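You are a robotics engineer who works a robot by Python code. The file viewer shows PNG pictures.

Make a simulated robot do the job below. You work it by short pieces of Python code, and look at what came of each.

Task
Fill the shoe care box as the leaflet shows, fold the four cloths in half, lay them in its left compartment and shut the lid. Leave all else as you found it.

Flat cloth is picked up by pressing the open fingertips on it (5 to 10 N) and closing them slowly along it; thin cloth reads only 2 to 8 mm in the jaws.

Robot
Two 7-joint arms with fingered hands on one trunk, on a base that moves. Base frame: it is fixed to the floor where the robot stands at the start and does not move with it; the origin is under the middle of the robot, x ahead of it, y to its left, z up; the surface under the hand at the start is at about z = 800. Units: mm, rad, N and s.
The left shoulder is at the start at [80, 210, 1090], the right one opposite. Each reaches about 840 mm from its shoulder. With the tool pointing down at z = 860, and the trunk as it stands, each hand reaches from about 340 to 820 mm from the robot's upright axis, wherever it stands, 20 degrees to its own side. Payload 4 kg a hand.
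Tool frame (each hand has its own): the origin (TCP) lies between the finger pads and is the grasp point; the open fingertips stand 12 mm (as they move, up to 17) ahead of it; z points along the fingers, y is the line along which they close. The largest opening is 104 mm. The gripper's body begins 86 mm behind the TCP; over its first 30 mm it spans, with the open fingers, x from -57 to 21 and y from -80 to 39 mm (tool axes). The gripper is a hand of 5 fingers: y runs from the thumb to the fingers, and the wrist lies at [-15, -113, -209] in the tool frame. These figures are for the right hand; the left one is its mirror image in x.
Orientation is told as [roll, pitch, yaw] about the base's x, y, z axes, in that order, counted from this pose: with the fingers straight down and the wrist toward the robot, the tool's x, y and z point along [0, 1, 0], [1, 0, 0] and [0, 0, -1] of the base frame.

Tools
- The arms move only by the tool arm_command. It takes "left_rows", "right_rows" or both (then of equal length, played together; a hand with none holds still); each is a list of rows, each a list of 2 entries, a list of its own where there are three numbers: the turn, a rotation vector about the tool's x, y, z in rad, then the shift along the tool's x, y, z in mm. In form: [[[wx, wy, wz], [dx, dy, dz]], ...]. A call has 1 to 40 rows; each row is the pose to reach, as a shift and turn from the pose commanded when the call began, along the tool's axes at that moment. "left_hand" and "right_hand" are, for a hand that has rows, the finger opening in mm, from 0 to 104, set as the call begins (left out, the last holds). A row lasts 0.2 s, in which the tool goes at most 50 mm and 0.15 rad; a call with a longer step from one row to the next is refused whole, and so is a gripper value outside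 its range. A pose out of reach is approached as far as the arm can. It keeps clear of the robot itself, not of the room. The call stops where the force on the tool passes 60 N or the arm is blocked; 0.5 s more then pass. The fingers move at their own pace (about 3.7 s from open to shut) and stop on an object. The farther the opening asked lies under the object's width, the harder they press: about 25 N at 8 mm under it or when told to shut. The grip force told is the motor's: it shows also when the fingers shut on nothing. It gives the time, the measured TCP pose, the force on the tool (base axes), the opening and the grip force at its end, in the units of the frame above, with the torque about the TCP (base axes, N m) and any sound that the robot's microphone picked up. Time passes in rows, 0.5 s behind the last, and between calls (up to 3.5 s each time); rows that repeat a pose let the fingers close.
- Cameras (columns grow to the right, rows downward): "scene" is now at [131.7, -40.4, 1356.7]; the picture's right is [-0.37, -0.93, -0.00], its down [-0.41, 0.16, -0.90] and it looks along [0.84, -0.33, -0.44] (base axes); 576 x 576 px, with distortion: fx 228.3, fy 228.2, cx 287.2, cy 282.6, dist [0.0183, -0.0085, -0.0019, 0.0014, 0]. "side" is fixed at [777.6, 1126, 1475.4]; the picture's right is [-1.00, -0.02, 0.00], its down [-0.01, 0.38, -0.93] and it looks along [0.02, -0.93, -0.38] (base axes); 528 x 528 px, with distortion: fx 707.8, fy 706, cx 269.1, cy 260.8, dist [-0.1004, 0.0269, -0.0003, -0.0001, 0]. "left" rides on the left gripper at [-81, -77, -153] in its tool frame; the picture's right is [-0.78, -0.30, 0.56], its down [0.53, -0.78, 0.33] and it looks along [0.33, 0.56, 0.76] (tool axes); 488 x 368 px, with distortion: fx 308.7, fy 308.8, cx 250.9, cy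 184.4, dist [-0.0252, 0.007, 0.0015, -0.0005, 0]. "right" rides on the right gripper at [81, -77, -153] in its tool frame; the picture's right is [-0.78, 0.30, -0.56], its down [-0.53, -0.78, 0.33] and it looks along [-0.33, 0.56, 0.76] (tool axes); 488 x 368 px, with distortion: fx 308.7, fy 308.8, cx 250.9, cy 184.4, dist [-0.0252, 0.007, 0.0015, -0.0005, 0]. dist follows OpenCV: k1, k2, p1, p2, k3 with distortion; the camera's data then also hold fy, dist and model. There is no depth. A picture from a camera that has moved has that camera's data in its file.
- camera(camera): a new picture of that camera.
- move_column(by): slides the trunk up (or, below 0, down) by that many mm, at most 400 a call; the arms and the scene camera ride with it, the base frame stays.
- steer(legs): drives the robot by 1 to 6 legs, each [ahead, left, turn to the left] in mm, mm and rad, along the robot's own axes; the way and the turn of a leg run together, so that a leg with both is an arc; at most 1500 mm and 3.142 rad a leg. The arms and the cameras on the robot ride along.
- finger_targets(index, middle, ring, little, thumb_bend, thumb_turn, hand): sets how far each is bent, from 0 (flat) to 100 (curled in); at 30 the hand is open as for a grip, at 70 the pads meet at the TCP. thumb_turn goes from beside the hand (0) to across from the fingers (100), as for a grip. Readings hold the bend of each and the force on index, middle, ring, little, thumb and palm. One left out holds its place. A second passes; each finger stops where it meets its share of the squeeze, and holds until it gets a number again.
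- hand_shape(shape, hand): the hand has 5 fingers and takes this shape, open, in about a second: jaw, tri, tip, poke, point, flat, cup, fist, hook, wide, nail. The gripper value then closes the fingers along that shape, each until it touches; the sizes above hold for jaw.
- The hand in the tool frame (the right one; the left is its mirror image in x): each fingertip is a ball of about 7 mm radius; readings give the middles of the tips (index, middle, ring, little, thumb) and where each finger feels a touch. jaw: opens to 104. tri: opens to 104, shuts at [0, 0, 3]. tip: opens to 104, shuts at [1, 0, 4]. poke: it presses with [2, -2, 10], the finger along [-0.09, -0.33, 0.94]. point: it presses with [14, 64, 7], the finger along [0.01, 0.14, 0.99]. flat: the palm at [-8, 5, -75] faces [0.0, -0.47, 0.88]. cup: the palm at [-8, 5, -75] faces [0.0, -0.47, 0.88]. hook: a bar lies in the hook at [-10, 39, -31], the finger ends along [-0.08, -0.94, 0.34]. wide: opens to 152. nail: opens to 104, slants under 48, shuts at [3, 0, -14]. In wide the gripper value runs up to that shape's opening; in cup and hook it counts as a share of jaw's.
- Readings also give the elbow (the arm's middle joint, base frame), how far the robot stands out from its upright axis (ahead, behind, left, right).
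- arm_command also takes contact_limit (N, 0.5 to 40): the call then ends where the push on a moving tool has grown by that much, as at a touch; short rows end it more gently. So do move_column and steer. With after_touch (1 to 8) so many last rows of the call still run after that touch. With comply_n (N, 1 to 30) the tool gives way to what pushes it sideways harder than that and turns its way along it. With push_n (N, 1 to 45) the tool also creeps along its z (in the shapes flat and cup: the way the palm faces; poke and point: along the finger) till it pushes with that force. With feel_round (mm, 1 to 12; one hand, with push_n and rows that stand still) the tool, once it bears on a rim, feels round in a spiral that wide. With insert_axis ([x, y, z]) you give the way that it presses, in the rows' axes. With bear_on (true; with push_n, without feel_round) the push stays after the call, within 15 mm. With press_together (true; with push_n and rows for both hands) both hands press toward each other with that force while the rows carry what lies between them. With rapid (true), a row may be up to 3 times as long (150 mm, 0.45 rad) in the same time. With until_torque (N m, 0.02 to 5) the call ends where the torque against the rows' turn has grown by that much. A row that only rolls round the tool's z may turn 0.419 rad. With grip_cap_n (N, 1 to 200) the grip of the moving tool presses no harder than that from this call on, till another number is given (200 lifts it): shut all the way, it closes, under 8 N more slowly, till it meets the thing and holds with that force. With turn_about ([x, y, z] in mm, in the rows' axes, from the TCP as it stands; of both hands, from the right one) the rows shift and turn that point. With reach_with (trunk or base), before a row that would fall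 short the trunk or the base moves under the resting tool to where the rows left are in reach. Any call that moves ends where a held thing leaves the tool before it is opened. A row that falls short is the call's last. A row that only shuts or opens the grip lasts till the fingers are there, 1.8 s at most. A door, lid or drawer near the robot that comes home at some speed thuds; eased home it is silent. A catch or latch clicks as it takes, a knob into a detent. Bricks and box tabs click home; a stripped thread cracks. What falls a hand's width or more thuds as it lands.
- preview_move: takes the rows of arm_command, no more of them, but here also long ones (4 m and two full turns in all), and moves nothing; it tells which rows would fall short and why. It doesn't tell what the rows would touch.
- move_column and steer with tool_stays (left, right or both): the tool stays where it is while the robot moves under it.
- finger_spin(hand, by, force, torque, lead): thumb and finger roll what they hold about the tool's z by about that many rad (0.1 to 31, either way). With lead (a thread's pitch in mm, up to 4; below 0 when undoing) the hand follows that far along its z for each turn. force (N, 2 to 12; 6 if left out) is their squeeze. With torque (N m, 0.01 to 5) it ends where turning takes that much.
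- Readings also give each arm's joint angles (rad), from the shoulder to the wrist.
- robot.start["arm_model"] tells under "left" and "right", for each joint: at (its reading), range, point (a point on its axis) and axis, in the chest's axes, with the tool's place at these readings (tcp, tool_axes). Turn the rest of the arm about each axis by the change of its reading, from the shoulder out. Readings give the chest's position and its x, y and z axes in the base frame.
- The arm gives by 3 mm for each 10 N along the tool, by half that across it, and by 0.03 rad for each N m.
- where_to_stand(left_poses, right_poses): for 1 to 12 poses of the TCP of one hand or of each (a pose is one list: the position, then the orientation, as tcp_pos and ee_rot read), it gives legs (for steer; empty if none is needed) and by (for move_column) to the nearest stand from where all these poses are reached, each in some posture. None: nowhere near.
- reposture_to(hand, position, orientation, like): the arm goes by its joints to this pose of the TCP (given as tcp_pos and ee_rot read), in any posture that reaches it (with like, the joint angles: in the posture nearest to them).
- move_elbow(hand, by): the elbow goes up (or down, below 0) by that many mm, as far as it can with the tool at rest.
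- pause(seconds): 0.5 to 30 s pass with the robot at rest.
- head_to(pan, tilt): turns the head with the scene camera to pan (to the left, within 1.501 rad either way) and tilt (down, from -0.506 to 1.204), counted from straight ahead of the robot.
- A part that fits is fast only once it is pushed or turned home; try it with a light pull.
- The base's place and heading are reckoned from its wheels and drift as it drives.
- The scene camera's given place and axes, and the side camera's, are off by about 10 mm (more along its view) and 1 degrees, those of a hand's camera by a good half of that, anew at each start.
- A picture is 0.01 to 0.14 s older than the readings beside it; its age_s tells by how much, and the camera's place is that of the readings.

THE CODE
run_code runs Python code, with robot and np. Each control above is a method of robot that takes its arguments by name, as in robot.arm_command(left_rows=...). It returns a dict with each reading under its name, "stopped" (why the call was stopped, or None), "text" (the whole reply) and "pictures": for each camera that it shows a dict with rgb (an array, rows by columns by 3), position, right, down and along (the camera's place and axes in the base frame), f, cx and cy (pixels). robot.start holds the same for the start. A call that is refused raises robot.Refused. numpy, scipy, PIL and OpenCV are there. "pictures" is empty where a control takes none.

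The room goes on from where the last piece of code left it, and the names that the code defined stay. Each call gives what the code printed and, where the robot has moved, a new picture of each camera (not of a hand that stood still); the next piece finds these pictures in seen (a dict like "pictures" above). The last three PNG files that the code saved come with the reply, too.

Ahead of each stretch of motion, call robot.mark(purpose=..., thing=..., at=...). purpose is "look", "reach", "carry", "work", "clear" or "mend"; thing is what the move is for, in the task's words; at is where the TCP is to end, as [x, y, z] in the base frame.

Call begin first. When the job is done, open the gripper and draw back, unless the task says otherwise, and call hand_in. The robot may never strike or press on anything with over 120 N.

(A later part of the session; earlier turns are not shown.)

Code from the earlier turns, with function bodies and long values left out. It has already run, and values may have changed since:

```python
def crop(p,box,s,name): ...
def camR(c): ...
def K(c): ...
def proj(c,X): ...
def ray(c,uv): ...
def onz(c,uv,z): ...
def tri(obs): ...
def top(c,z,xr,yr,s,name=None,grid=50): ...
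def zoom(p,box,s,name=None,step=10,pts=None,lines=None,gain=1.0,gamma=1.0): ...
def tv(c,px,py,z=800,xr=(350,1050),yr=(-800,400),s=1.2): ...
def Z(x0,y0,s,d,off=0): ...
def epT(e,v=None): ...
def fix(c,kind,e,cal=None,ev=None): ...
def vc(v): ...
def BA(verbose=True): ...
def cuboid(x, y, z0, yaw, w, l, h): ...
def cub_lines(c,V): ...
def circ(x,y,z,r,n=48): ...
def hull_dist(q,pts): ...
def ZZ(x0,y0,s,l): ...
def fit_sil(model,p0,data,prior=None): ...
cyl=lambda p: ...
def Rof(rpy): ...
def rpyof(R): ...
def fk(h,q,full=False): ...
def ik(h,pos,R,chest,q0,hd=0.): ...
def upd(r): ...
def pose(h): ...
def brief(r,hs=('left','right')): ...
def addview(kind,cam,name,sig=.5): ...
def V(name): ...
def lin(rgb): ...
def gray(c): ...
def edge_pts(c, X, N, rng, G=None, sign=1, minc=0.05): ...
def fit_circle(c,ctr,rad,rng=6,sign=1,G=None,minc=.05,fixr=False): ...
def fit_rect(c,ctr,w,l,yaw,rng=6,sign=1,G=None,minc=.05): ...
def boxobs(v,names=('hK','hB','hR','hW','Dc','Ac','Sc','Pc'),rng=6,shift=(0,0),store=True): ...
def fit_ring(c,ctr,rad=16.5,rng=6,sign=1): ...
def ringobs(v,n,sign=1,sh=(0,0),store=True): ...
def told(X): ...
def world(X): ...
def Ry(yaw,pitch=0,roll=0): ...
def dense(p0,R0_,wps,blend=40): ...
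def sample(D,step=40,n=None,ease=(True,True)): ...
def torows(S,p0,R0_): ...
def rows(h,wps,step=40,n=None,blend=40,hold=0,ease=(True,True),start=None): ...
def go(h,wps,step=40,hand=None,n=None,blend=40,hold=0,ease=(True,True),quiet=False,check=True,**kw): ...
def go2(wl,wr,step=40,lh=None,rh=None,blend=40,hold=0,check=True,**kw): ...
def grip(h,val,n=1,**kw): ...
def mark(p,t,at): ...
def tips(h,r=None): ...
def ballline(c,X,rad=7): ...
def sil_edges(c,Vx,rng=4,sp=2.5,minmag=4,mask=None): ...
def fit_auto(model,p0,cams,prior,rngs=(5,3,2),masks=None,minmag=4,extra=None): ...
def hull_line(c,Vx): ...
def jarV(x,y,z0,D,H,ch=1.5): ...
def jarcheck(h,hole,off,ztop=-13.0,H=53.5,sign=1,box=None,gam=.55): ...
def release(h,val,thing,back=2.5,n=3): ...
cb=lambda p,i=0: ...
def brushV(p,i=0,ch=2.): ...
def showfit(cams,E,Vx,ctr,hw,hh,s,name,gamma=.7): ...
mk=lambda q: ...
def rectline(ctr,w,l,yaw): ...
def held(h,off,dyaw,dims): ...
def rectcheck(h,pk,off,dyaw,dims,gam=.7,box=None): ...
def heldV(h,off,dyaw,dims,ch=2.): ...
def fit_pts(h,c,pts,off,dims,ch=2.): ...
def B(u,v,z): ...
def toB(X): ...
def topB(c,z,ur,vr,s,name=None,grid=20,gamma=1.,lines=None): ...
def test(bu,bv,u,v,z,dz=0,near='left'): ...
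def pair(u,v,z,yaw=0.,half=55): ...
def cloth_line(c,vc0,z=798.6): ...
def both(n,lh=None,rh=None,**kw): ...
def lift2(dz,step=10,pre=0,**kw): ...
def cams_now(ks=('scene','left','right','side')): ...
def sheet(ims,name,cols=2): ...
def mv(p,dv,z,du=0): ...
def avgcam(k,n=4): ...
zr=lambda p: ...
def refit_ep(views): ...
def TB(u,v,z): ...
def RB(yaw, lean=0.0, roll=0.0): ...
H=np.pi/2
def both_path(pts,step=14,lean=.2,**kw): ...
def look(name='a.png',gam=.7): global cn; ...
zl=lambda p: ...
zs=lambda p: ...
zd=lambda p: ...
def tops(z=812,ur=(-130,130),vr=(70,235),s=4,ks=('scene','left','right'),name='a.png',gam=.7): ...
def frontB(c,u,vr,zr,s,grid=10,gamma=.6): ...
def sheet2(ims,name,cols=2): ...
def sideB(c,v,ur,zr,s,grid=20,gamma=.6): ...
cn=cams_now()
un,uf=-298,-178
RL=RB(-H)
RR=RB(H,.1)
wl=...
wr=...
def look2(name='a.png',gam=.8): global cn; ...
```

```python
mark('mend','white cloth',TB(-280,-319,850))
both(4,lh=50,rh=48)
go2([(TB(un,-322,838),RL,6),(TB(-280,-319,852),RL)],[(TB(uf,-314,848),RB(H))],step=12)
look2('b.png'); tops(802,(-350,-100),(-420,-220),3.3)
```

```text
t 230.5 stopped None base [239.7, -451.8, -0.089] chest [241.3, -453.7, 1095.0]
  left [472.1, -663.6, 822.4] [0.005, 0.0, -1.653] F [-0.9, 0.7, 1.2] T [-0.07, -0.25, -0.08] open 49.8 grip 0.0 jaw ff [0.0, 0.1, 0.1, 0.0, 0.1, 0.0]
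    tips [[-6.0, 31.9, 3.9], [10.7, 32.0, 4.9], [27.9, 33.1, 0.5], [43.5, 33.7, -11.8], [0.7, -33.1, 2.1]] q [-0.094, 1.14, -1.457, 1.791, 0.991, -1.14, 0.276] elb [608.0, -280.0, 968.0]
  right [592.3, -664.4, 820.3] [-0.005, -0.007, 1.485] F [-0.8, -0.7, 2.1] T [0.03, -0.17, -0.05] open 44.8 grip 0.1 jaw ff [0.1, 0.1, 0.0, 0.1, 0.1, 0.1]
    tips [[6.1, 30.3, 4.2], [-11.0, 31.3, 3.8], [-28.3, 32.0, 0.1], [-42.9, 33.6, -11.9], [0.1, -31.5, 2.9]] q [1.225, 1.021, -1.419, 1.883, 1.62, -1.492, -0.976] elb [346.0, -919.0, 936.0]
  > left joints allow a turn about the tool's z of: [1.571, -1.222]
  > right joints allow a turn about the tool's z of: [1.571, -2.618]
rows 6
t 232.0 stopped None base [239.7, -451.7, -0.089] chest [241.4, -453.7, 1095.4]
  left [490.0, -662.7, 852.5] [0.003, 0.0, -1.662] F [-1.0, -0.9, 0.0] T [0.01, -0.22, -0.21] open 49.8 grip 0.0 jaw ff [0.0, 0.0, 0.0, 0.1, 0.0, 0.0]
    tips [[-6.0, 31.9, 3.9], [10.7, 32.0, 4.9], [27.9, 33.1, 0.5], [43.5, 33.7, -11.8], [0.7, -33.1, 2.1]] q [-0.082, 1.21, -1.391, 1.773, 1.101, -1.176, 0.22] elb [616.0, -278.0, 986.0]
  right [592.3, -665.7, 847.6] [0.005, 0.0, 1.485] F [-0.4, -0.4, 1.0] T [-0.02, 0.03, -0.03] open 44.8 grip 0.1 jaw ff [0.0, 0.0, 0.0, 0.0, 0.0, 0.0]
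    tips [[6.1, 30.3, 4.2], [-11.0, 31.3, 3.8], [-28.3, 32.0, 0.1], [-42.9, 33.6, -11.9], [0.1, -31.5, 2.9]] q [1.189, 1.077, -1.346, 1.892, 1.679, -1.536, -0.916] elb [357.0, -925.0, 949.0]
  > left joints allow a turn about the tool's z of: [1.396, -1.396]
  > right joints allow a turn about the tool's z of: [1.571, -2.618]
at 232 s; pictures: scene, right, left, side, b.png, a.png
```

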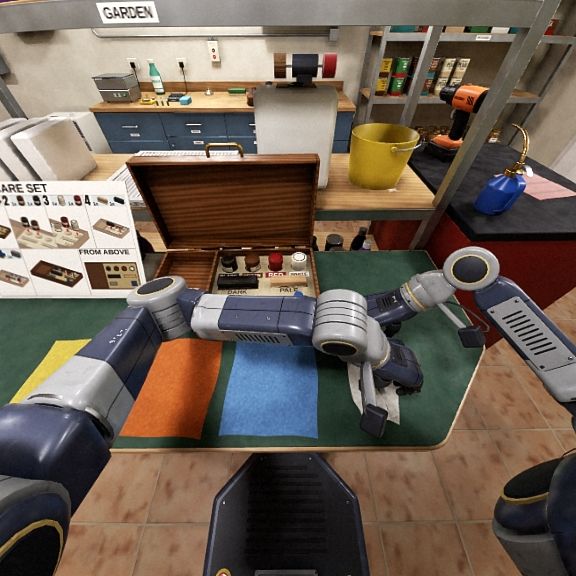

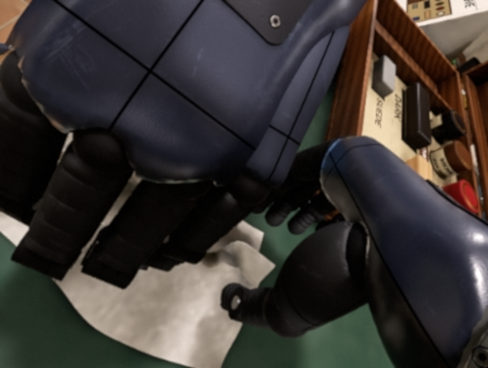

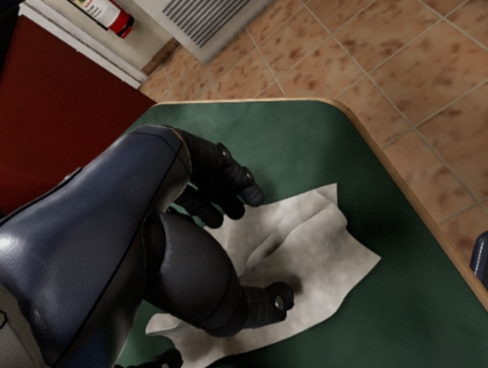

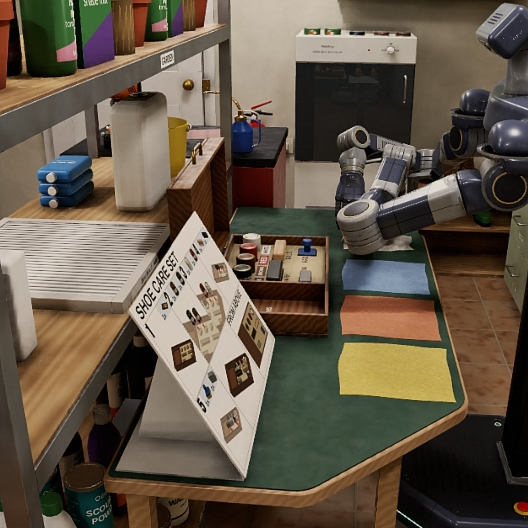

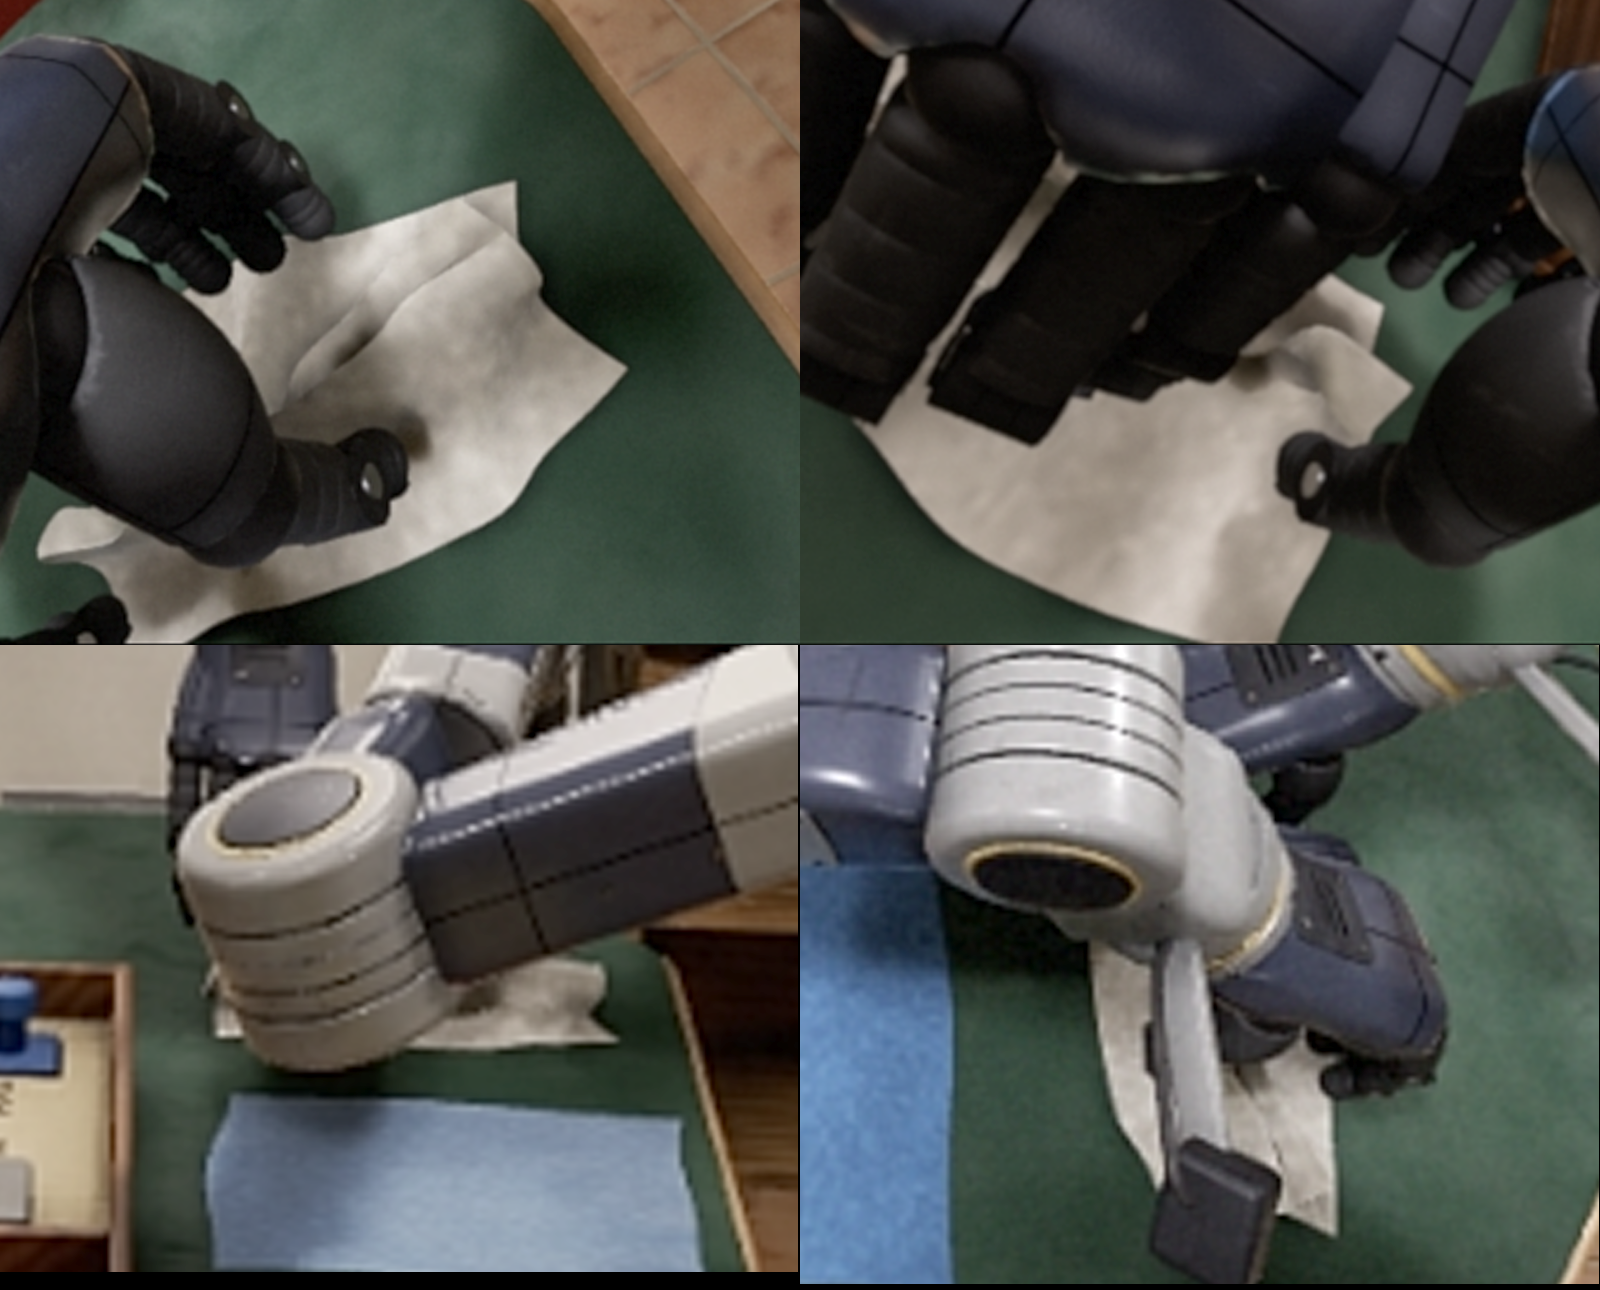

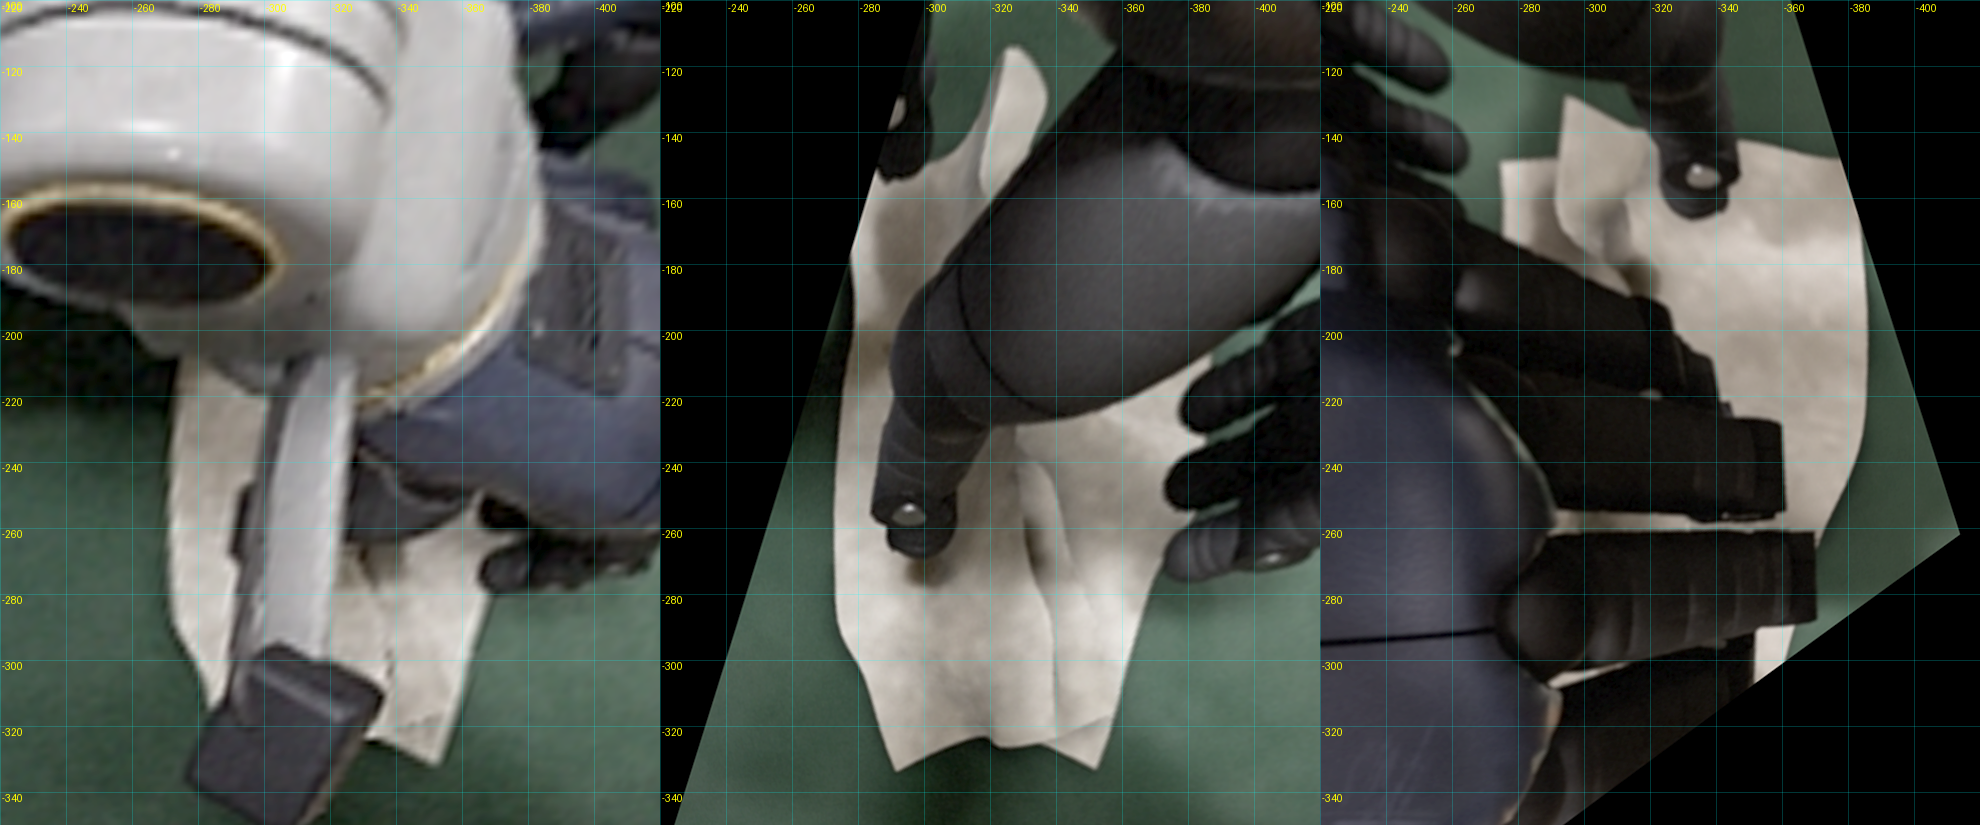

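```python
mark('mend','white cloth',TB(-266,-323,812))
go2([(TB(-267,-323,836),RL,10),(TB(-267,-323,814),RL)],[(TB(-166,-310.5,836),RB(H),10),(TB(-166,-310.5,814),RB(H))],step=13,lh=58,rh=41)
both(4,push_n=9)
print([toB(world(pose(h)[0])).round(1) for h in ('left','right')])
look2('b.png')
```

```text
rows 6
t 233.6 stopped None base [239.7, -451.8, -0.089] chest [241.4, -453.7, 1094.2]
  left [502.5, -667.3, 813.7] [-0.005, 0.002, -1.653] F [0.1, -0.4, 0.8] T [0.19, -0.13, -0.04] open 56.8 grip 0.0 jaw ff [0.1, 0.1, 0.0, 0.0, 0.0, 0.0]
    tips [[-6.2, 36.0, 4.5], [11.2, 35.8, 3.4], [28.5, 36.3, 0.3], [42.4, 37.9, -12.5], [0.1, -37.1, 4.0]] q [-0.065, 1.133, -1.443, 1.703, 1.058, -1.103, 0.152] elb [608.0, -271.0, 965.0]
  right [604.2, -663.5, 814.0] [-0.003, 0.0, 1.494] F [-0.9, -1.3, 2.2] T [0.08, -0.17, 0.16] open 41.8 grip 0.0 jaw ff [0.1, 0.0, 0.0, 0.1, 0.1, 0.0]
    tips [[6.5, 27.2, 4.2], [-11.1, 28.3, 4.5], [-27.3, 28.3, 0.1], [-43.2, 29.8, -12.3], [-0.8, -28.0, 3.2]] q [1.18, 1.03, -1.417, 1.834, 1.614, -1.482, -0.991] elb [357.0, -918.0, 937.0]
  > left joints allow a turn about the tool's z of: [1.222, -1.571]
  > right joints allow a turn about the tool's z of: [1.571, -2.618]
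t 234.9 stopped None base [239.7, -451.7, -0.089] chest [240.4, -452.7, 1094.5]
  left [502.3, -667.7, 811.3] [-0.003, -0.005, -1.651] F [0.4, 0.1, 10.0] T [0.16, -0.19, -0.03] open 57.6 grip 0.1 jaw ff [0.0, 0.0, 0.0, 0.1, 0.1, 0.0]
    tips [[-6.2, 36.0, 4.5], [11.2, 35.8, 3.4], [28.5, 36.3, 0.3], [42.4, 37.9, -12.5], [0.1, -37.1, 4.0]] q [-0.061, 1.121, -1.447, 1.702, 1.047, -1.093, 0.148] elb [606.0, -270.0, 962.0]
  right [604.2, -663.0, 812.6] [-0.005, -0.002, 1.492] F [-0.4, -0.9, 10.9] T [0.09, -0.22, 0.01] open 38.6 grip 0.1 jaw ff [0.1, 0.0, 0.0, 0.1, 0.1, 0.1]
    tips [[6.5, 27.2, 4.2], [-11.3, 26.4, 4.3], [-27.3, 28.3, 0.1], [-43.2, 29.8, -12.3], [-0.8, -28.0, 3.2]] q [1.182, 1.023, -1.421, 1.829, 1.609, -1.478, -0.997] elb [357.0, -917.0, 936.0]
  > left joints allow a turn about the tool's z of: [1.222, -1.92]
  > right joints allow a turn about the tool's z of: [1.571, -2.618]
[array([-267.3, -323.5,  811.3]), array([-166.1, -310.2,  812.6])]
at 235 s; pictures: scene, right, left, side, b.png
```

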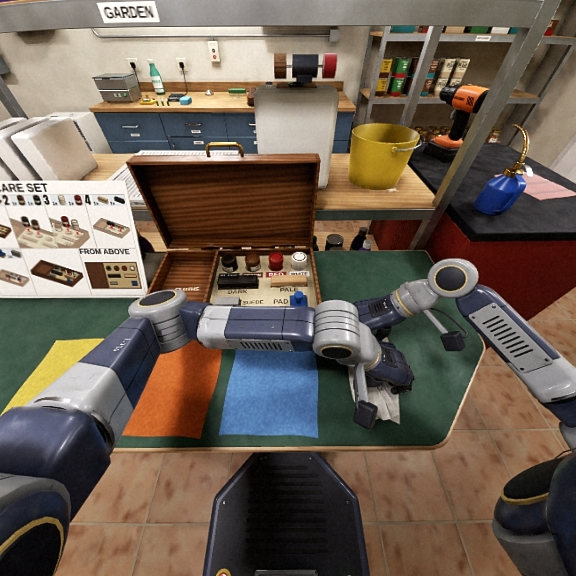

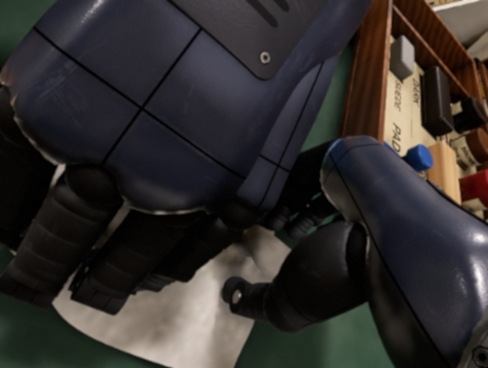

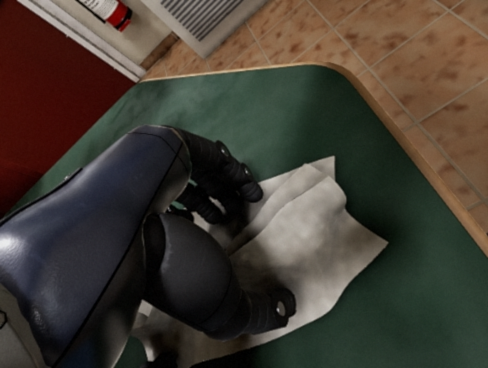

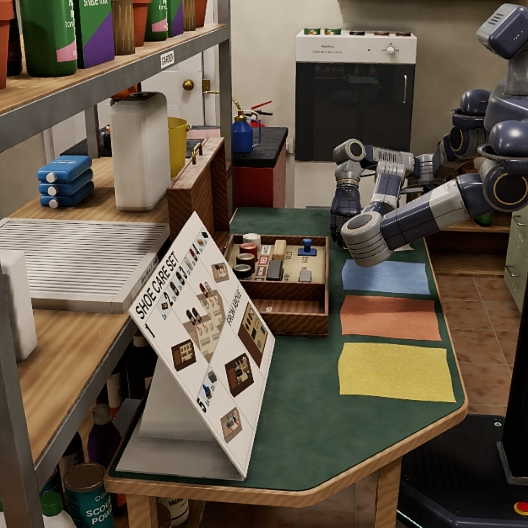

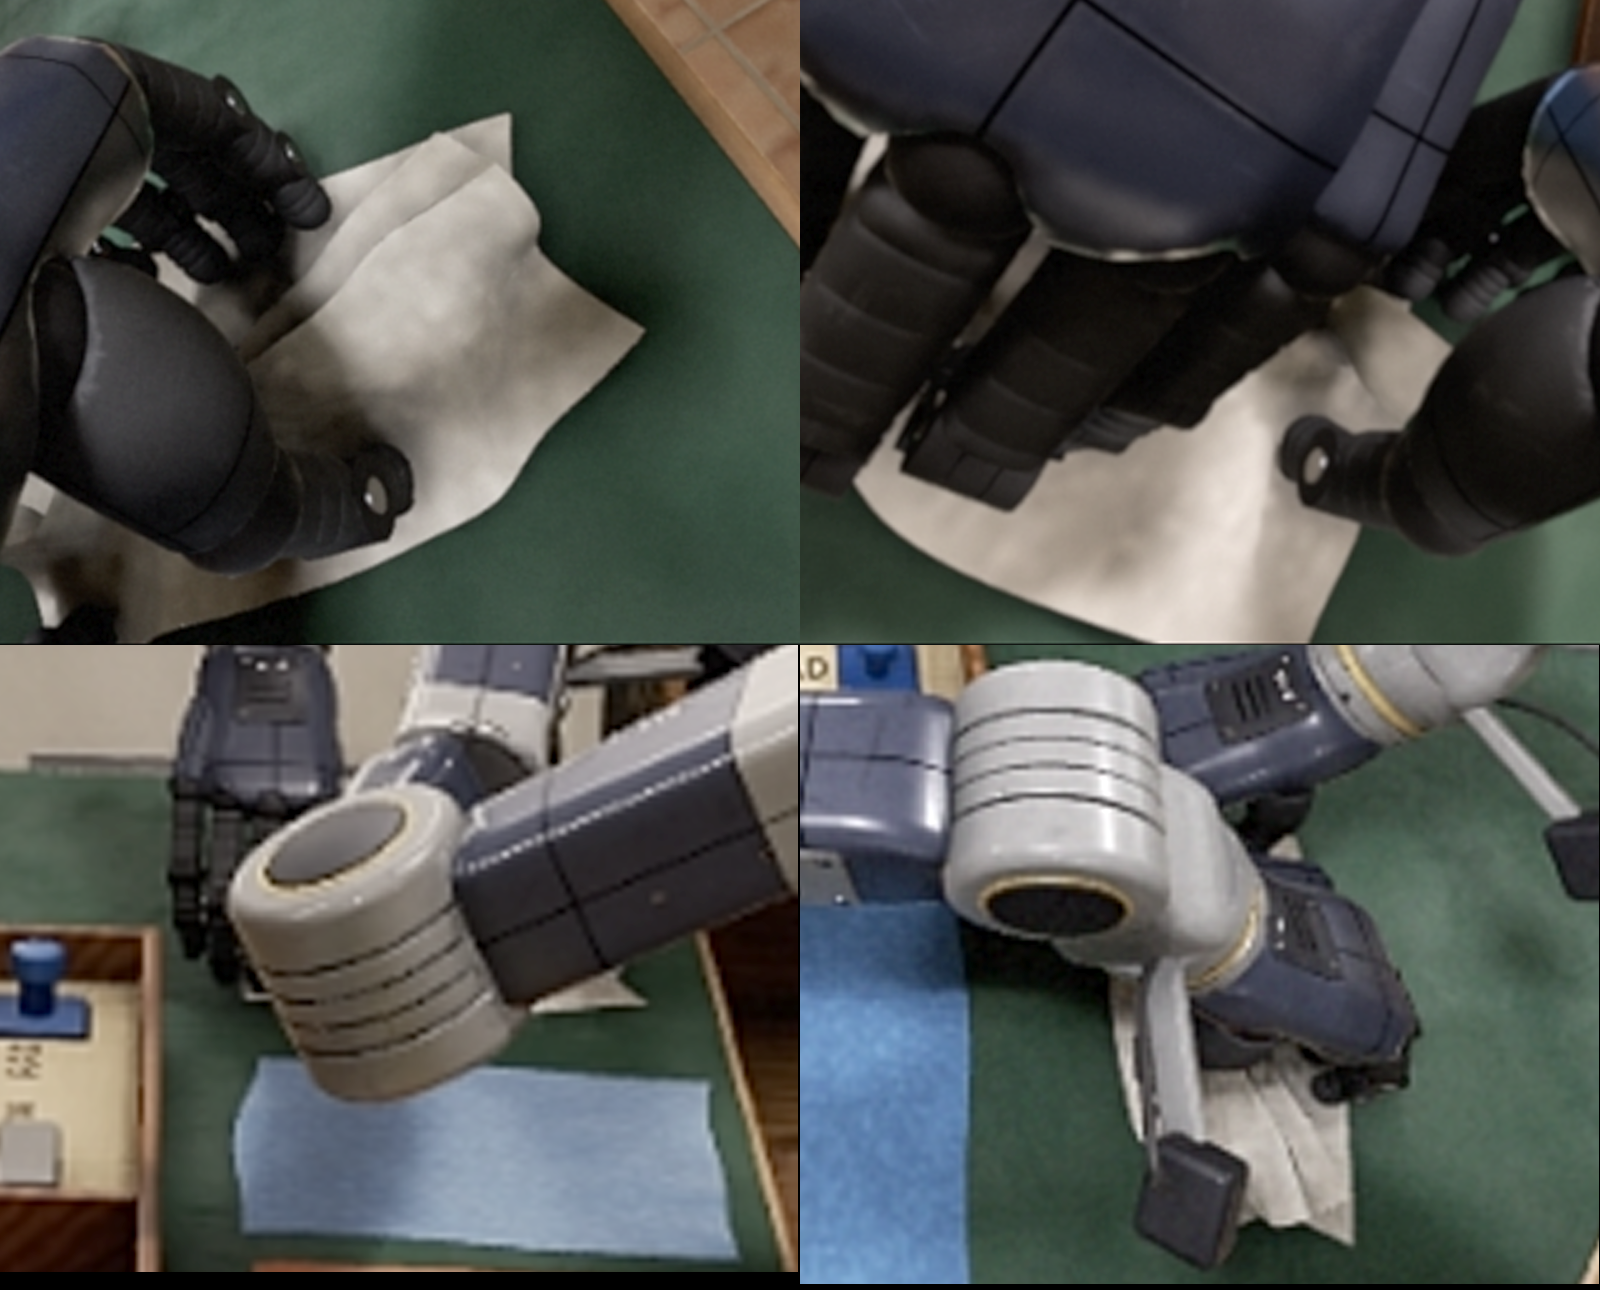

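```python
both(8,lh=104,rh=104,push_n=8)
print([toB(world(pose(h)[0])).round(1) for h in ('left','right')])
look2('b.png'); tops(802,(-350,-100),(-440,-210),2.9)
```

```text
t 241.7 stopped None base [239.7, -451.8, -0.089] chest [240.5, -453.1, 1094.3]
  left [502.1, -669.4, 809.8] [-0.002, -0.024, -1.655] F [-1.6, -3.7, 8.4] T [-0.53, -0.32, -0.11] open 97.2 grip 0.0 jaw ff [0.1, 0.0, 0.0, 0.0, 0.1, 0.0]
    tips [[-7.8, 58.0, 2.6], [11.1, 59.8, 4.4], [28.7, 60.8, 0.1], [42.7, 57.2, -18.8], [0.0, -59.9, 1.2]] q [-0.051, 1.108, -1.452, 1.709, 1.033, -1.072, 0.141] elb [605.0, -267.0, 958.0]
  right [604.1, -661.7, 810.9] [-0.007, -0.009, 1.494] F [-0.2, 1.5, 7.6] T [0.19, -0.31, -0.05] open 96.8 grip 0.0 jaw ff [0.0, 5.5, 0.0, 0.0, 0.0, 0.1]
    tips [[5.5, 59.3, 3.1], [-10.9, 58.8, 4.1], [-28.3, 58.6, 0.3], [-42.9, 57.3, -19.3], [-0.1, -58.9, 0.8]] q [1.185, 1.014, -1.422, 1.829, 1.607, -1.475, -1.004] elb [355.0, -916.0, 934.0]
  > right_touch: [-, [-8.7, 61.4, 12.1], -, -, -]
  > left joints allow a turn about the tool's z of: [1.222, -2.967]
  > right joints allow a turn about the tool's z of: [1.571, -2.618]
[array([-267.3, -325.2,  809.8]), array([-166.3, -308.9,  810.9])]
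at 245 s; pictures: scene, right, left, side, b.png
```

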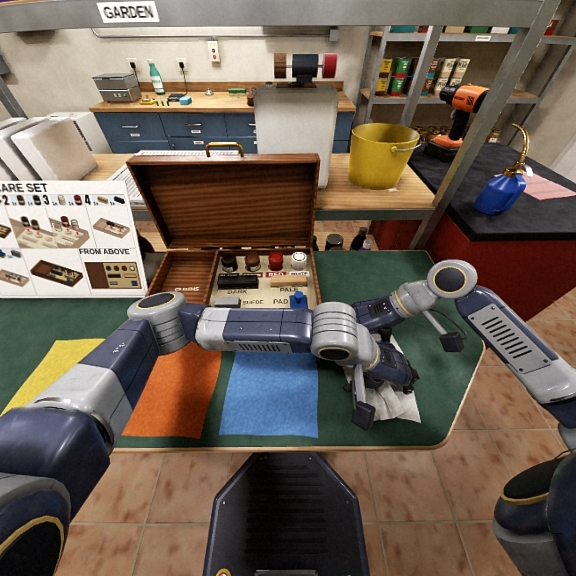

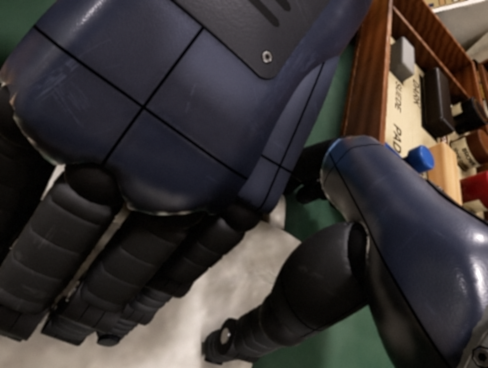

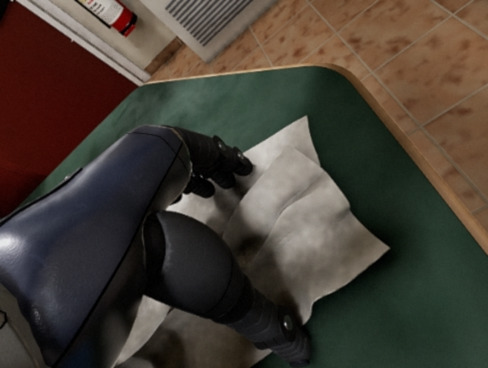

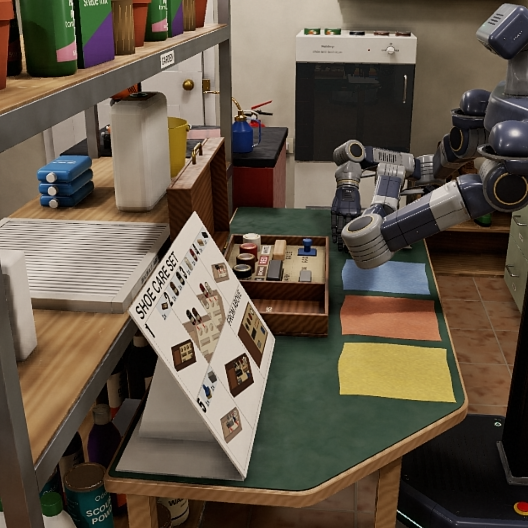

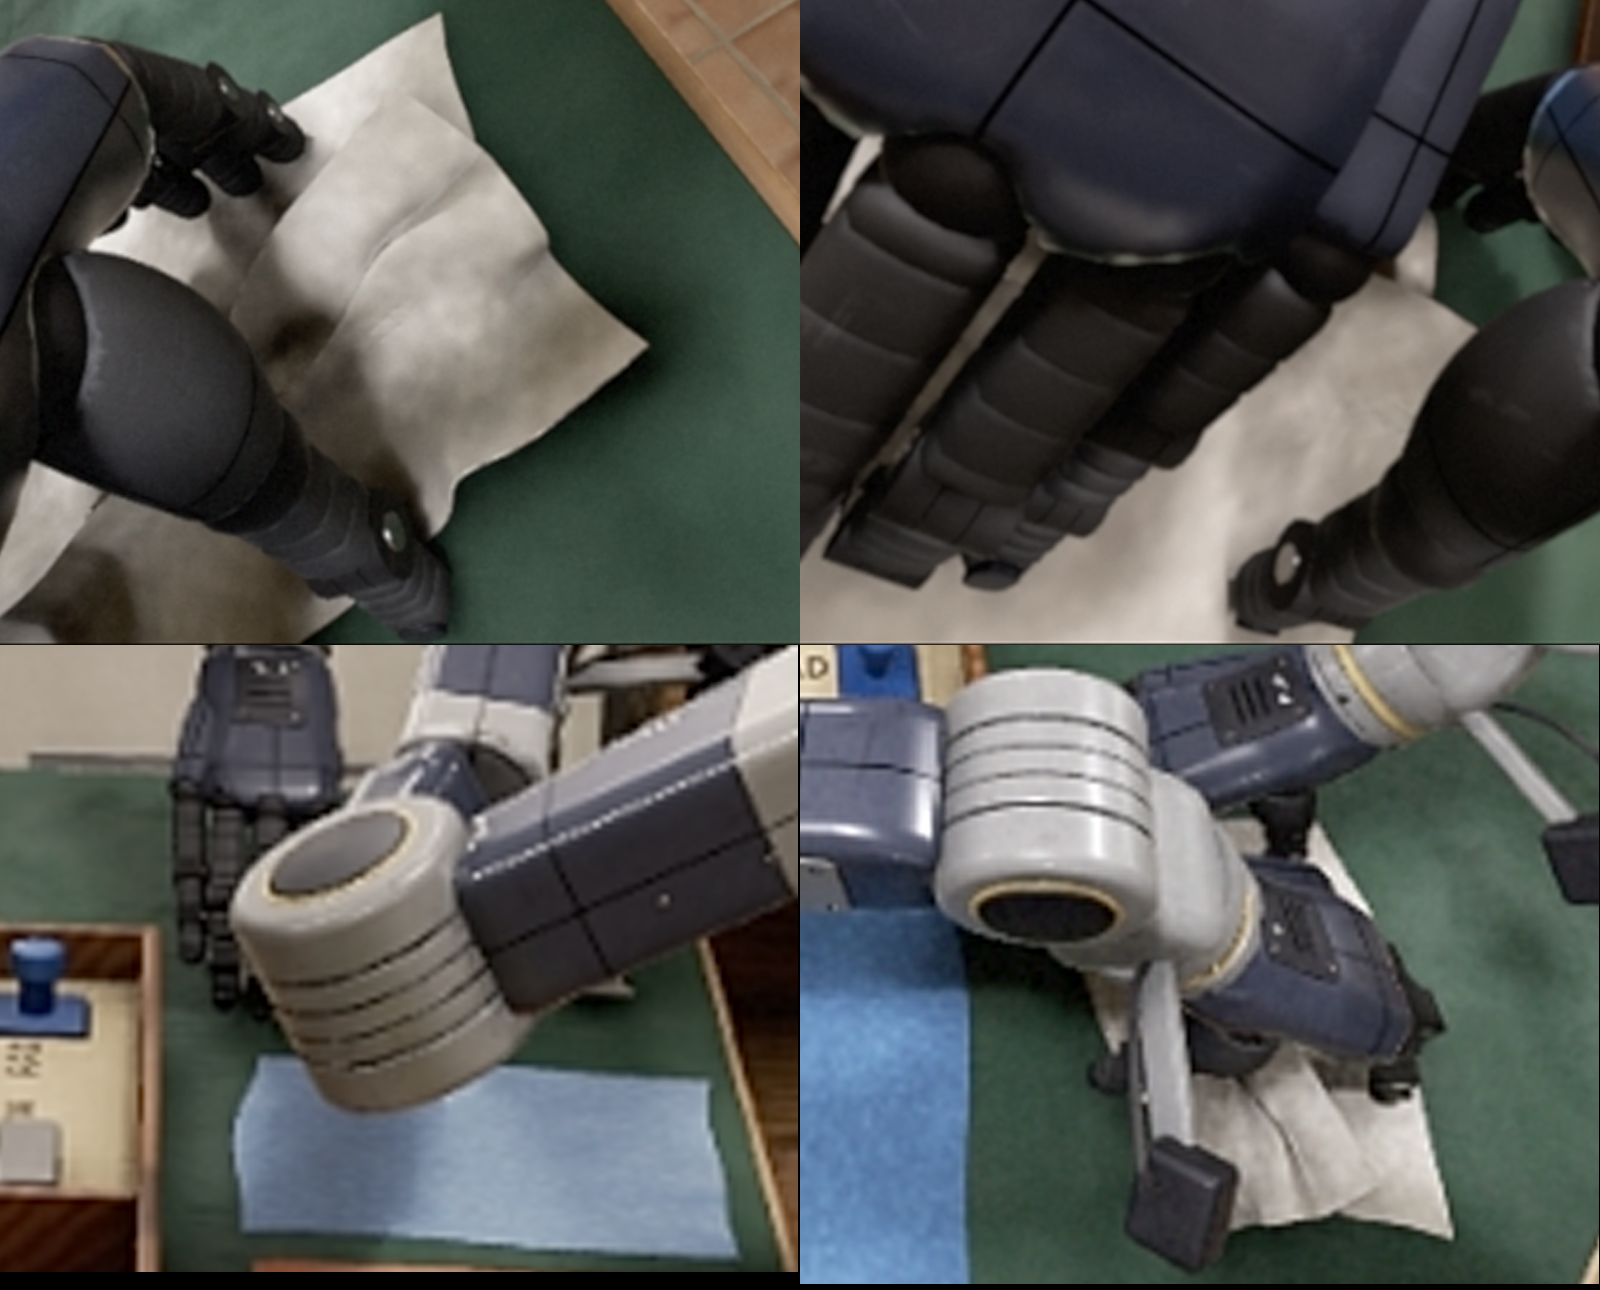

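```python
tops(802,(-350,-100),(-450,-220),2.9,name='c.png')
```

```text
at 245 s; pictures: none, as the robot has not moved
```

```python
tops(802,(-350,-100),(-450,-220),2.85,name='c.png')
```

```text
at 245 s; pictures: c.png
```

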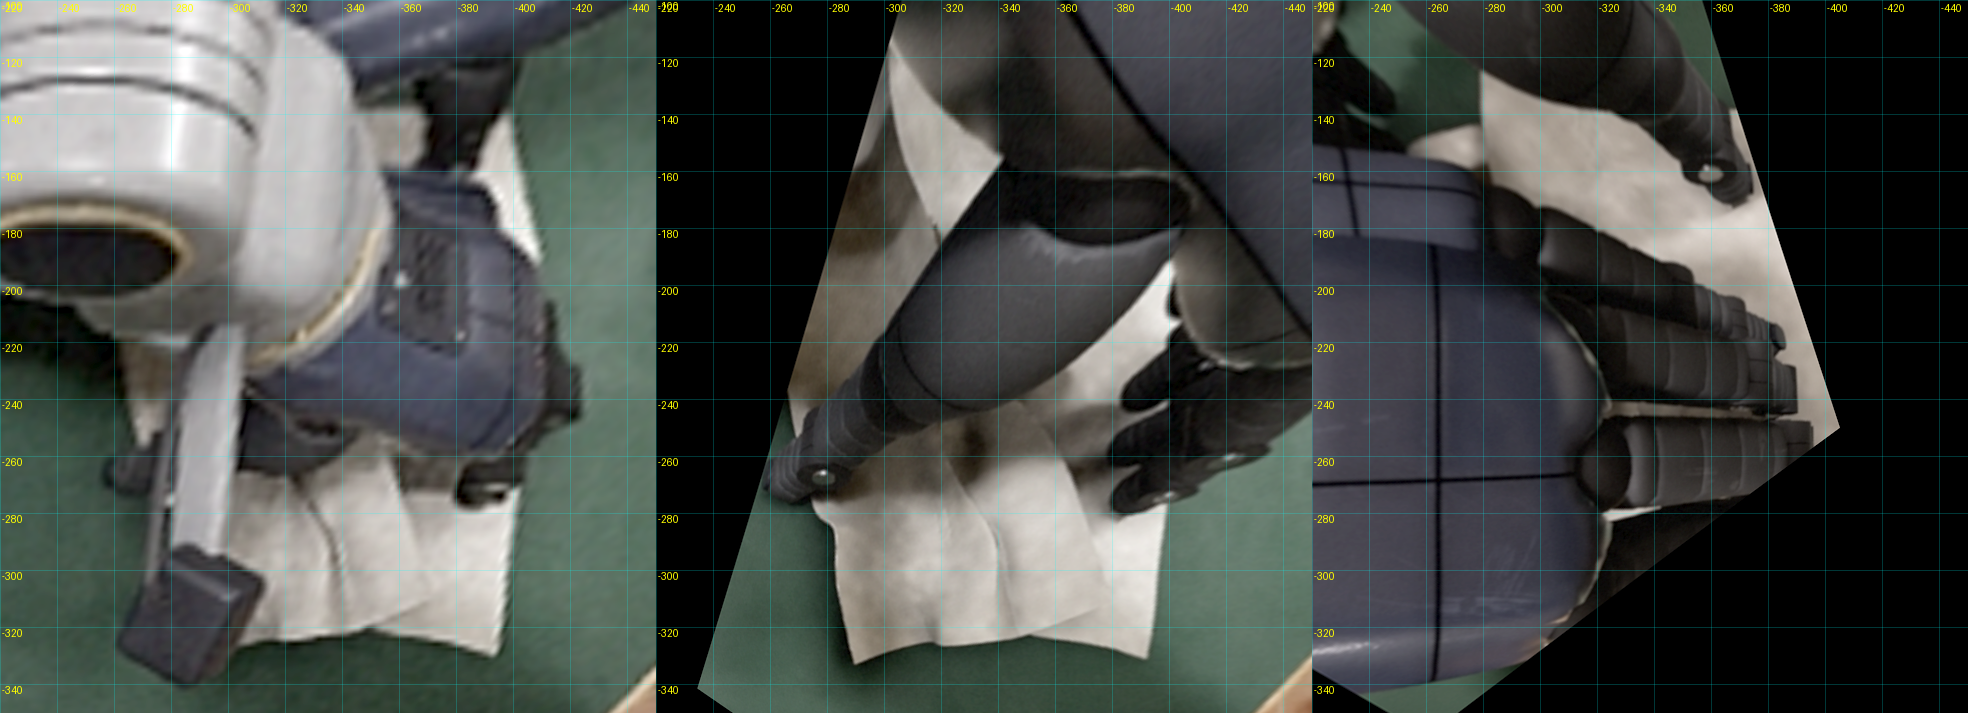

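```python
mark('mend','white cloth',TB(-168,-292,850))
go2([(TB(-268,-326,848),RL,14),(TB(-300,-362,872),RL)],[(TB(-166,-309,842),RB(H),14),(TB(-168,-295,856),RB(H))],step=14,lh=40,rh=48,hold=2)
print([toB(world(pose(h)[0])).round(1) for h in ('left','right')])
look2('b.png'); tops(802,(-350,-100),(-440,-220),3,name='c.png')
```

```text
rows 9
t 248.7 stopped None base [239.7, -451.8, -0.089] chest [241.4, -453.9, 1095.2]
  left [466.8, -702.6, 865.1] [-0.003, 0.021, -1.655] F [0.7, 0.4, -0.2] T [-0.03, 0.1, -0.16] open 40.8 grip 0.1 jaw ff [0.0, 0.0, 0.0, 0.0, 0.0, 0.1]
    tips [[-6.4, 26.8, 4.6], [11.1, 27.6, 2.9], [27.8, 26.9, -0.1], [42.9, 30.2, -12.1], [-0.2, -27.2, 3.2]] q [-0.264, 1.26, -1.342, 1.658, 1.098, -1.211, 0.293] elb [611.0, -330.0, 999.0]
  right [604.1, -649.4, 852.9] [0.009, 0.01, 1.485] F [-1.7, 0.0, 2.3] T [-0.1, -0.31, -0.15] open 48.4 grip 0.0 jaw ff [0.0, 0.0, 0.1, 0.1, 0.0, 0.1]
    tips [[6.4, 30.7, 4.0], [-11.1, 31.4, 3.7], [-27.5, 32.1, -0.1], [-42.0, 32.9, -12.0], [0.6, -32.4, 3.2]] q [1.101, 1.098, -1.323, 1.873, 1.665, -1.522, -0.855] elb [381.0, -921.0, 954.0]
  > left joints allow a turn about the tool's z of: [1.047, -0.873]
  > right joints allow a turn about the tool's z of: [1.047, -2.618]
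[array([-299.7, -361.2,  865.1]), array([-167.4, -296.7,  852.9])]
at 249 s; pictures: scene, right, left, side, b.png, c.png
```

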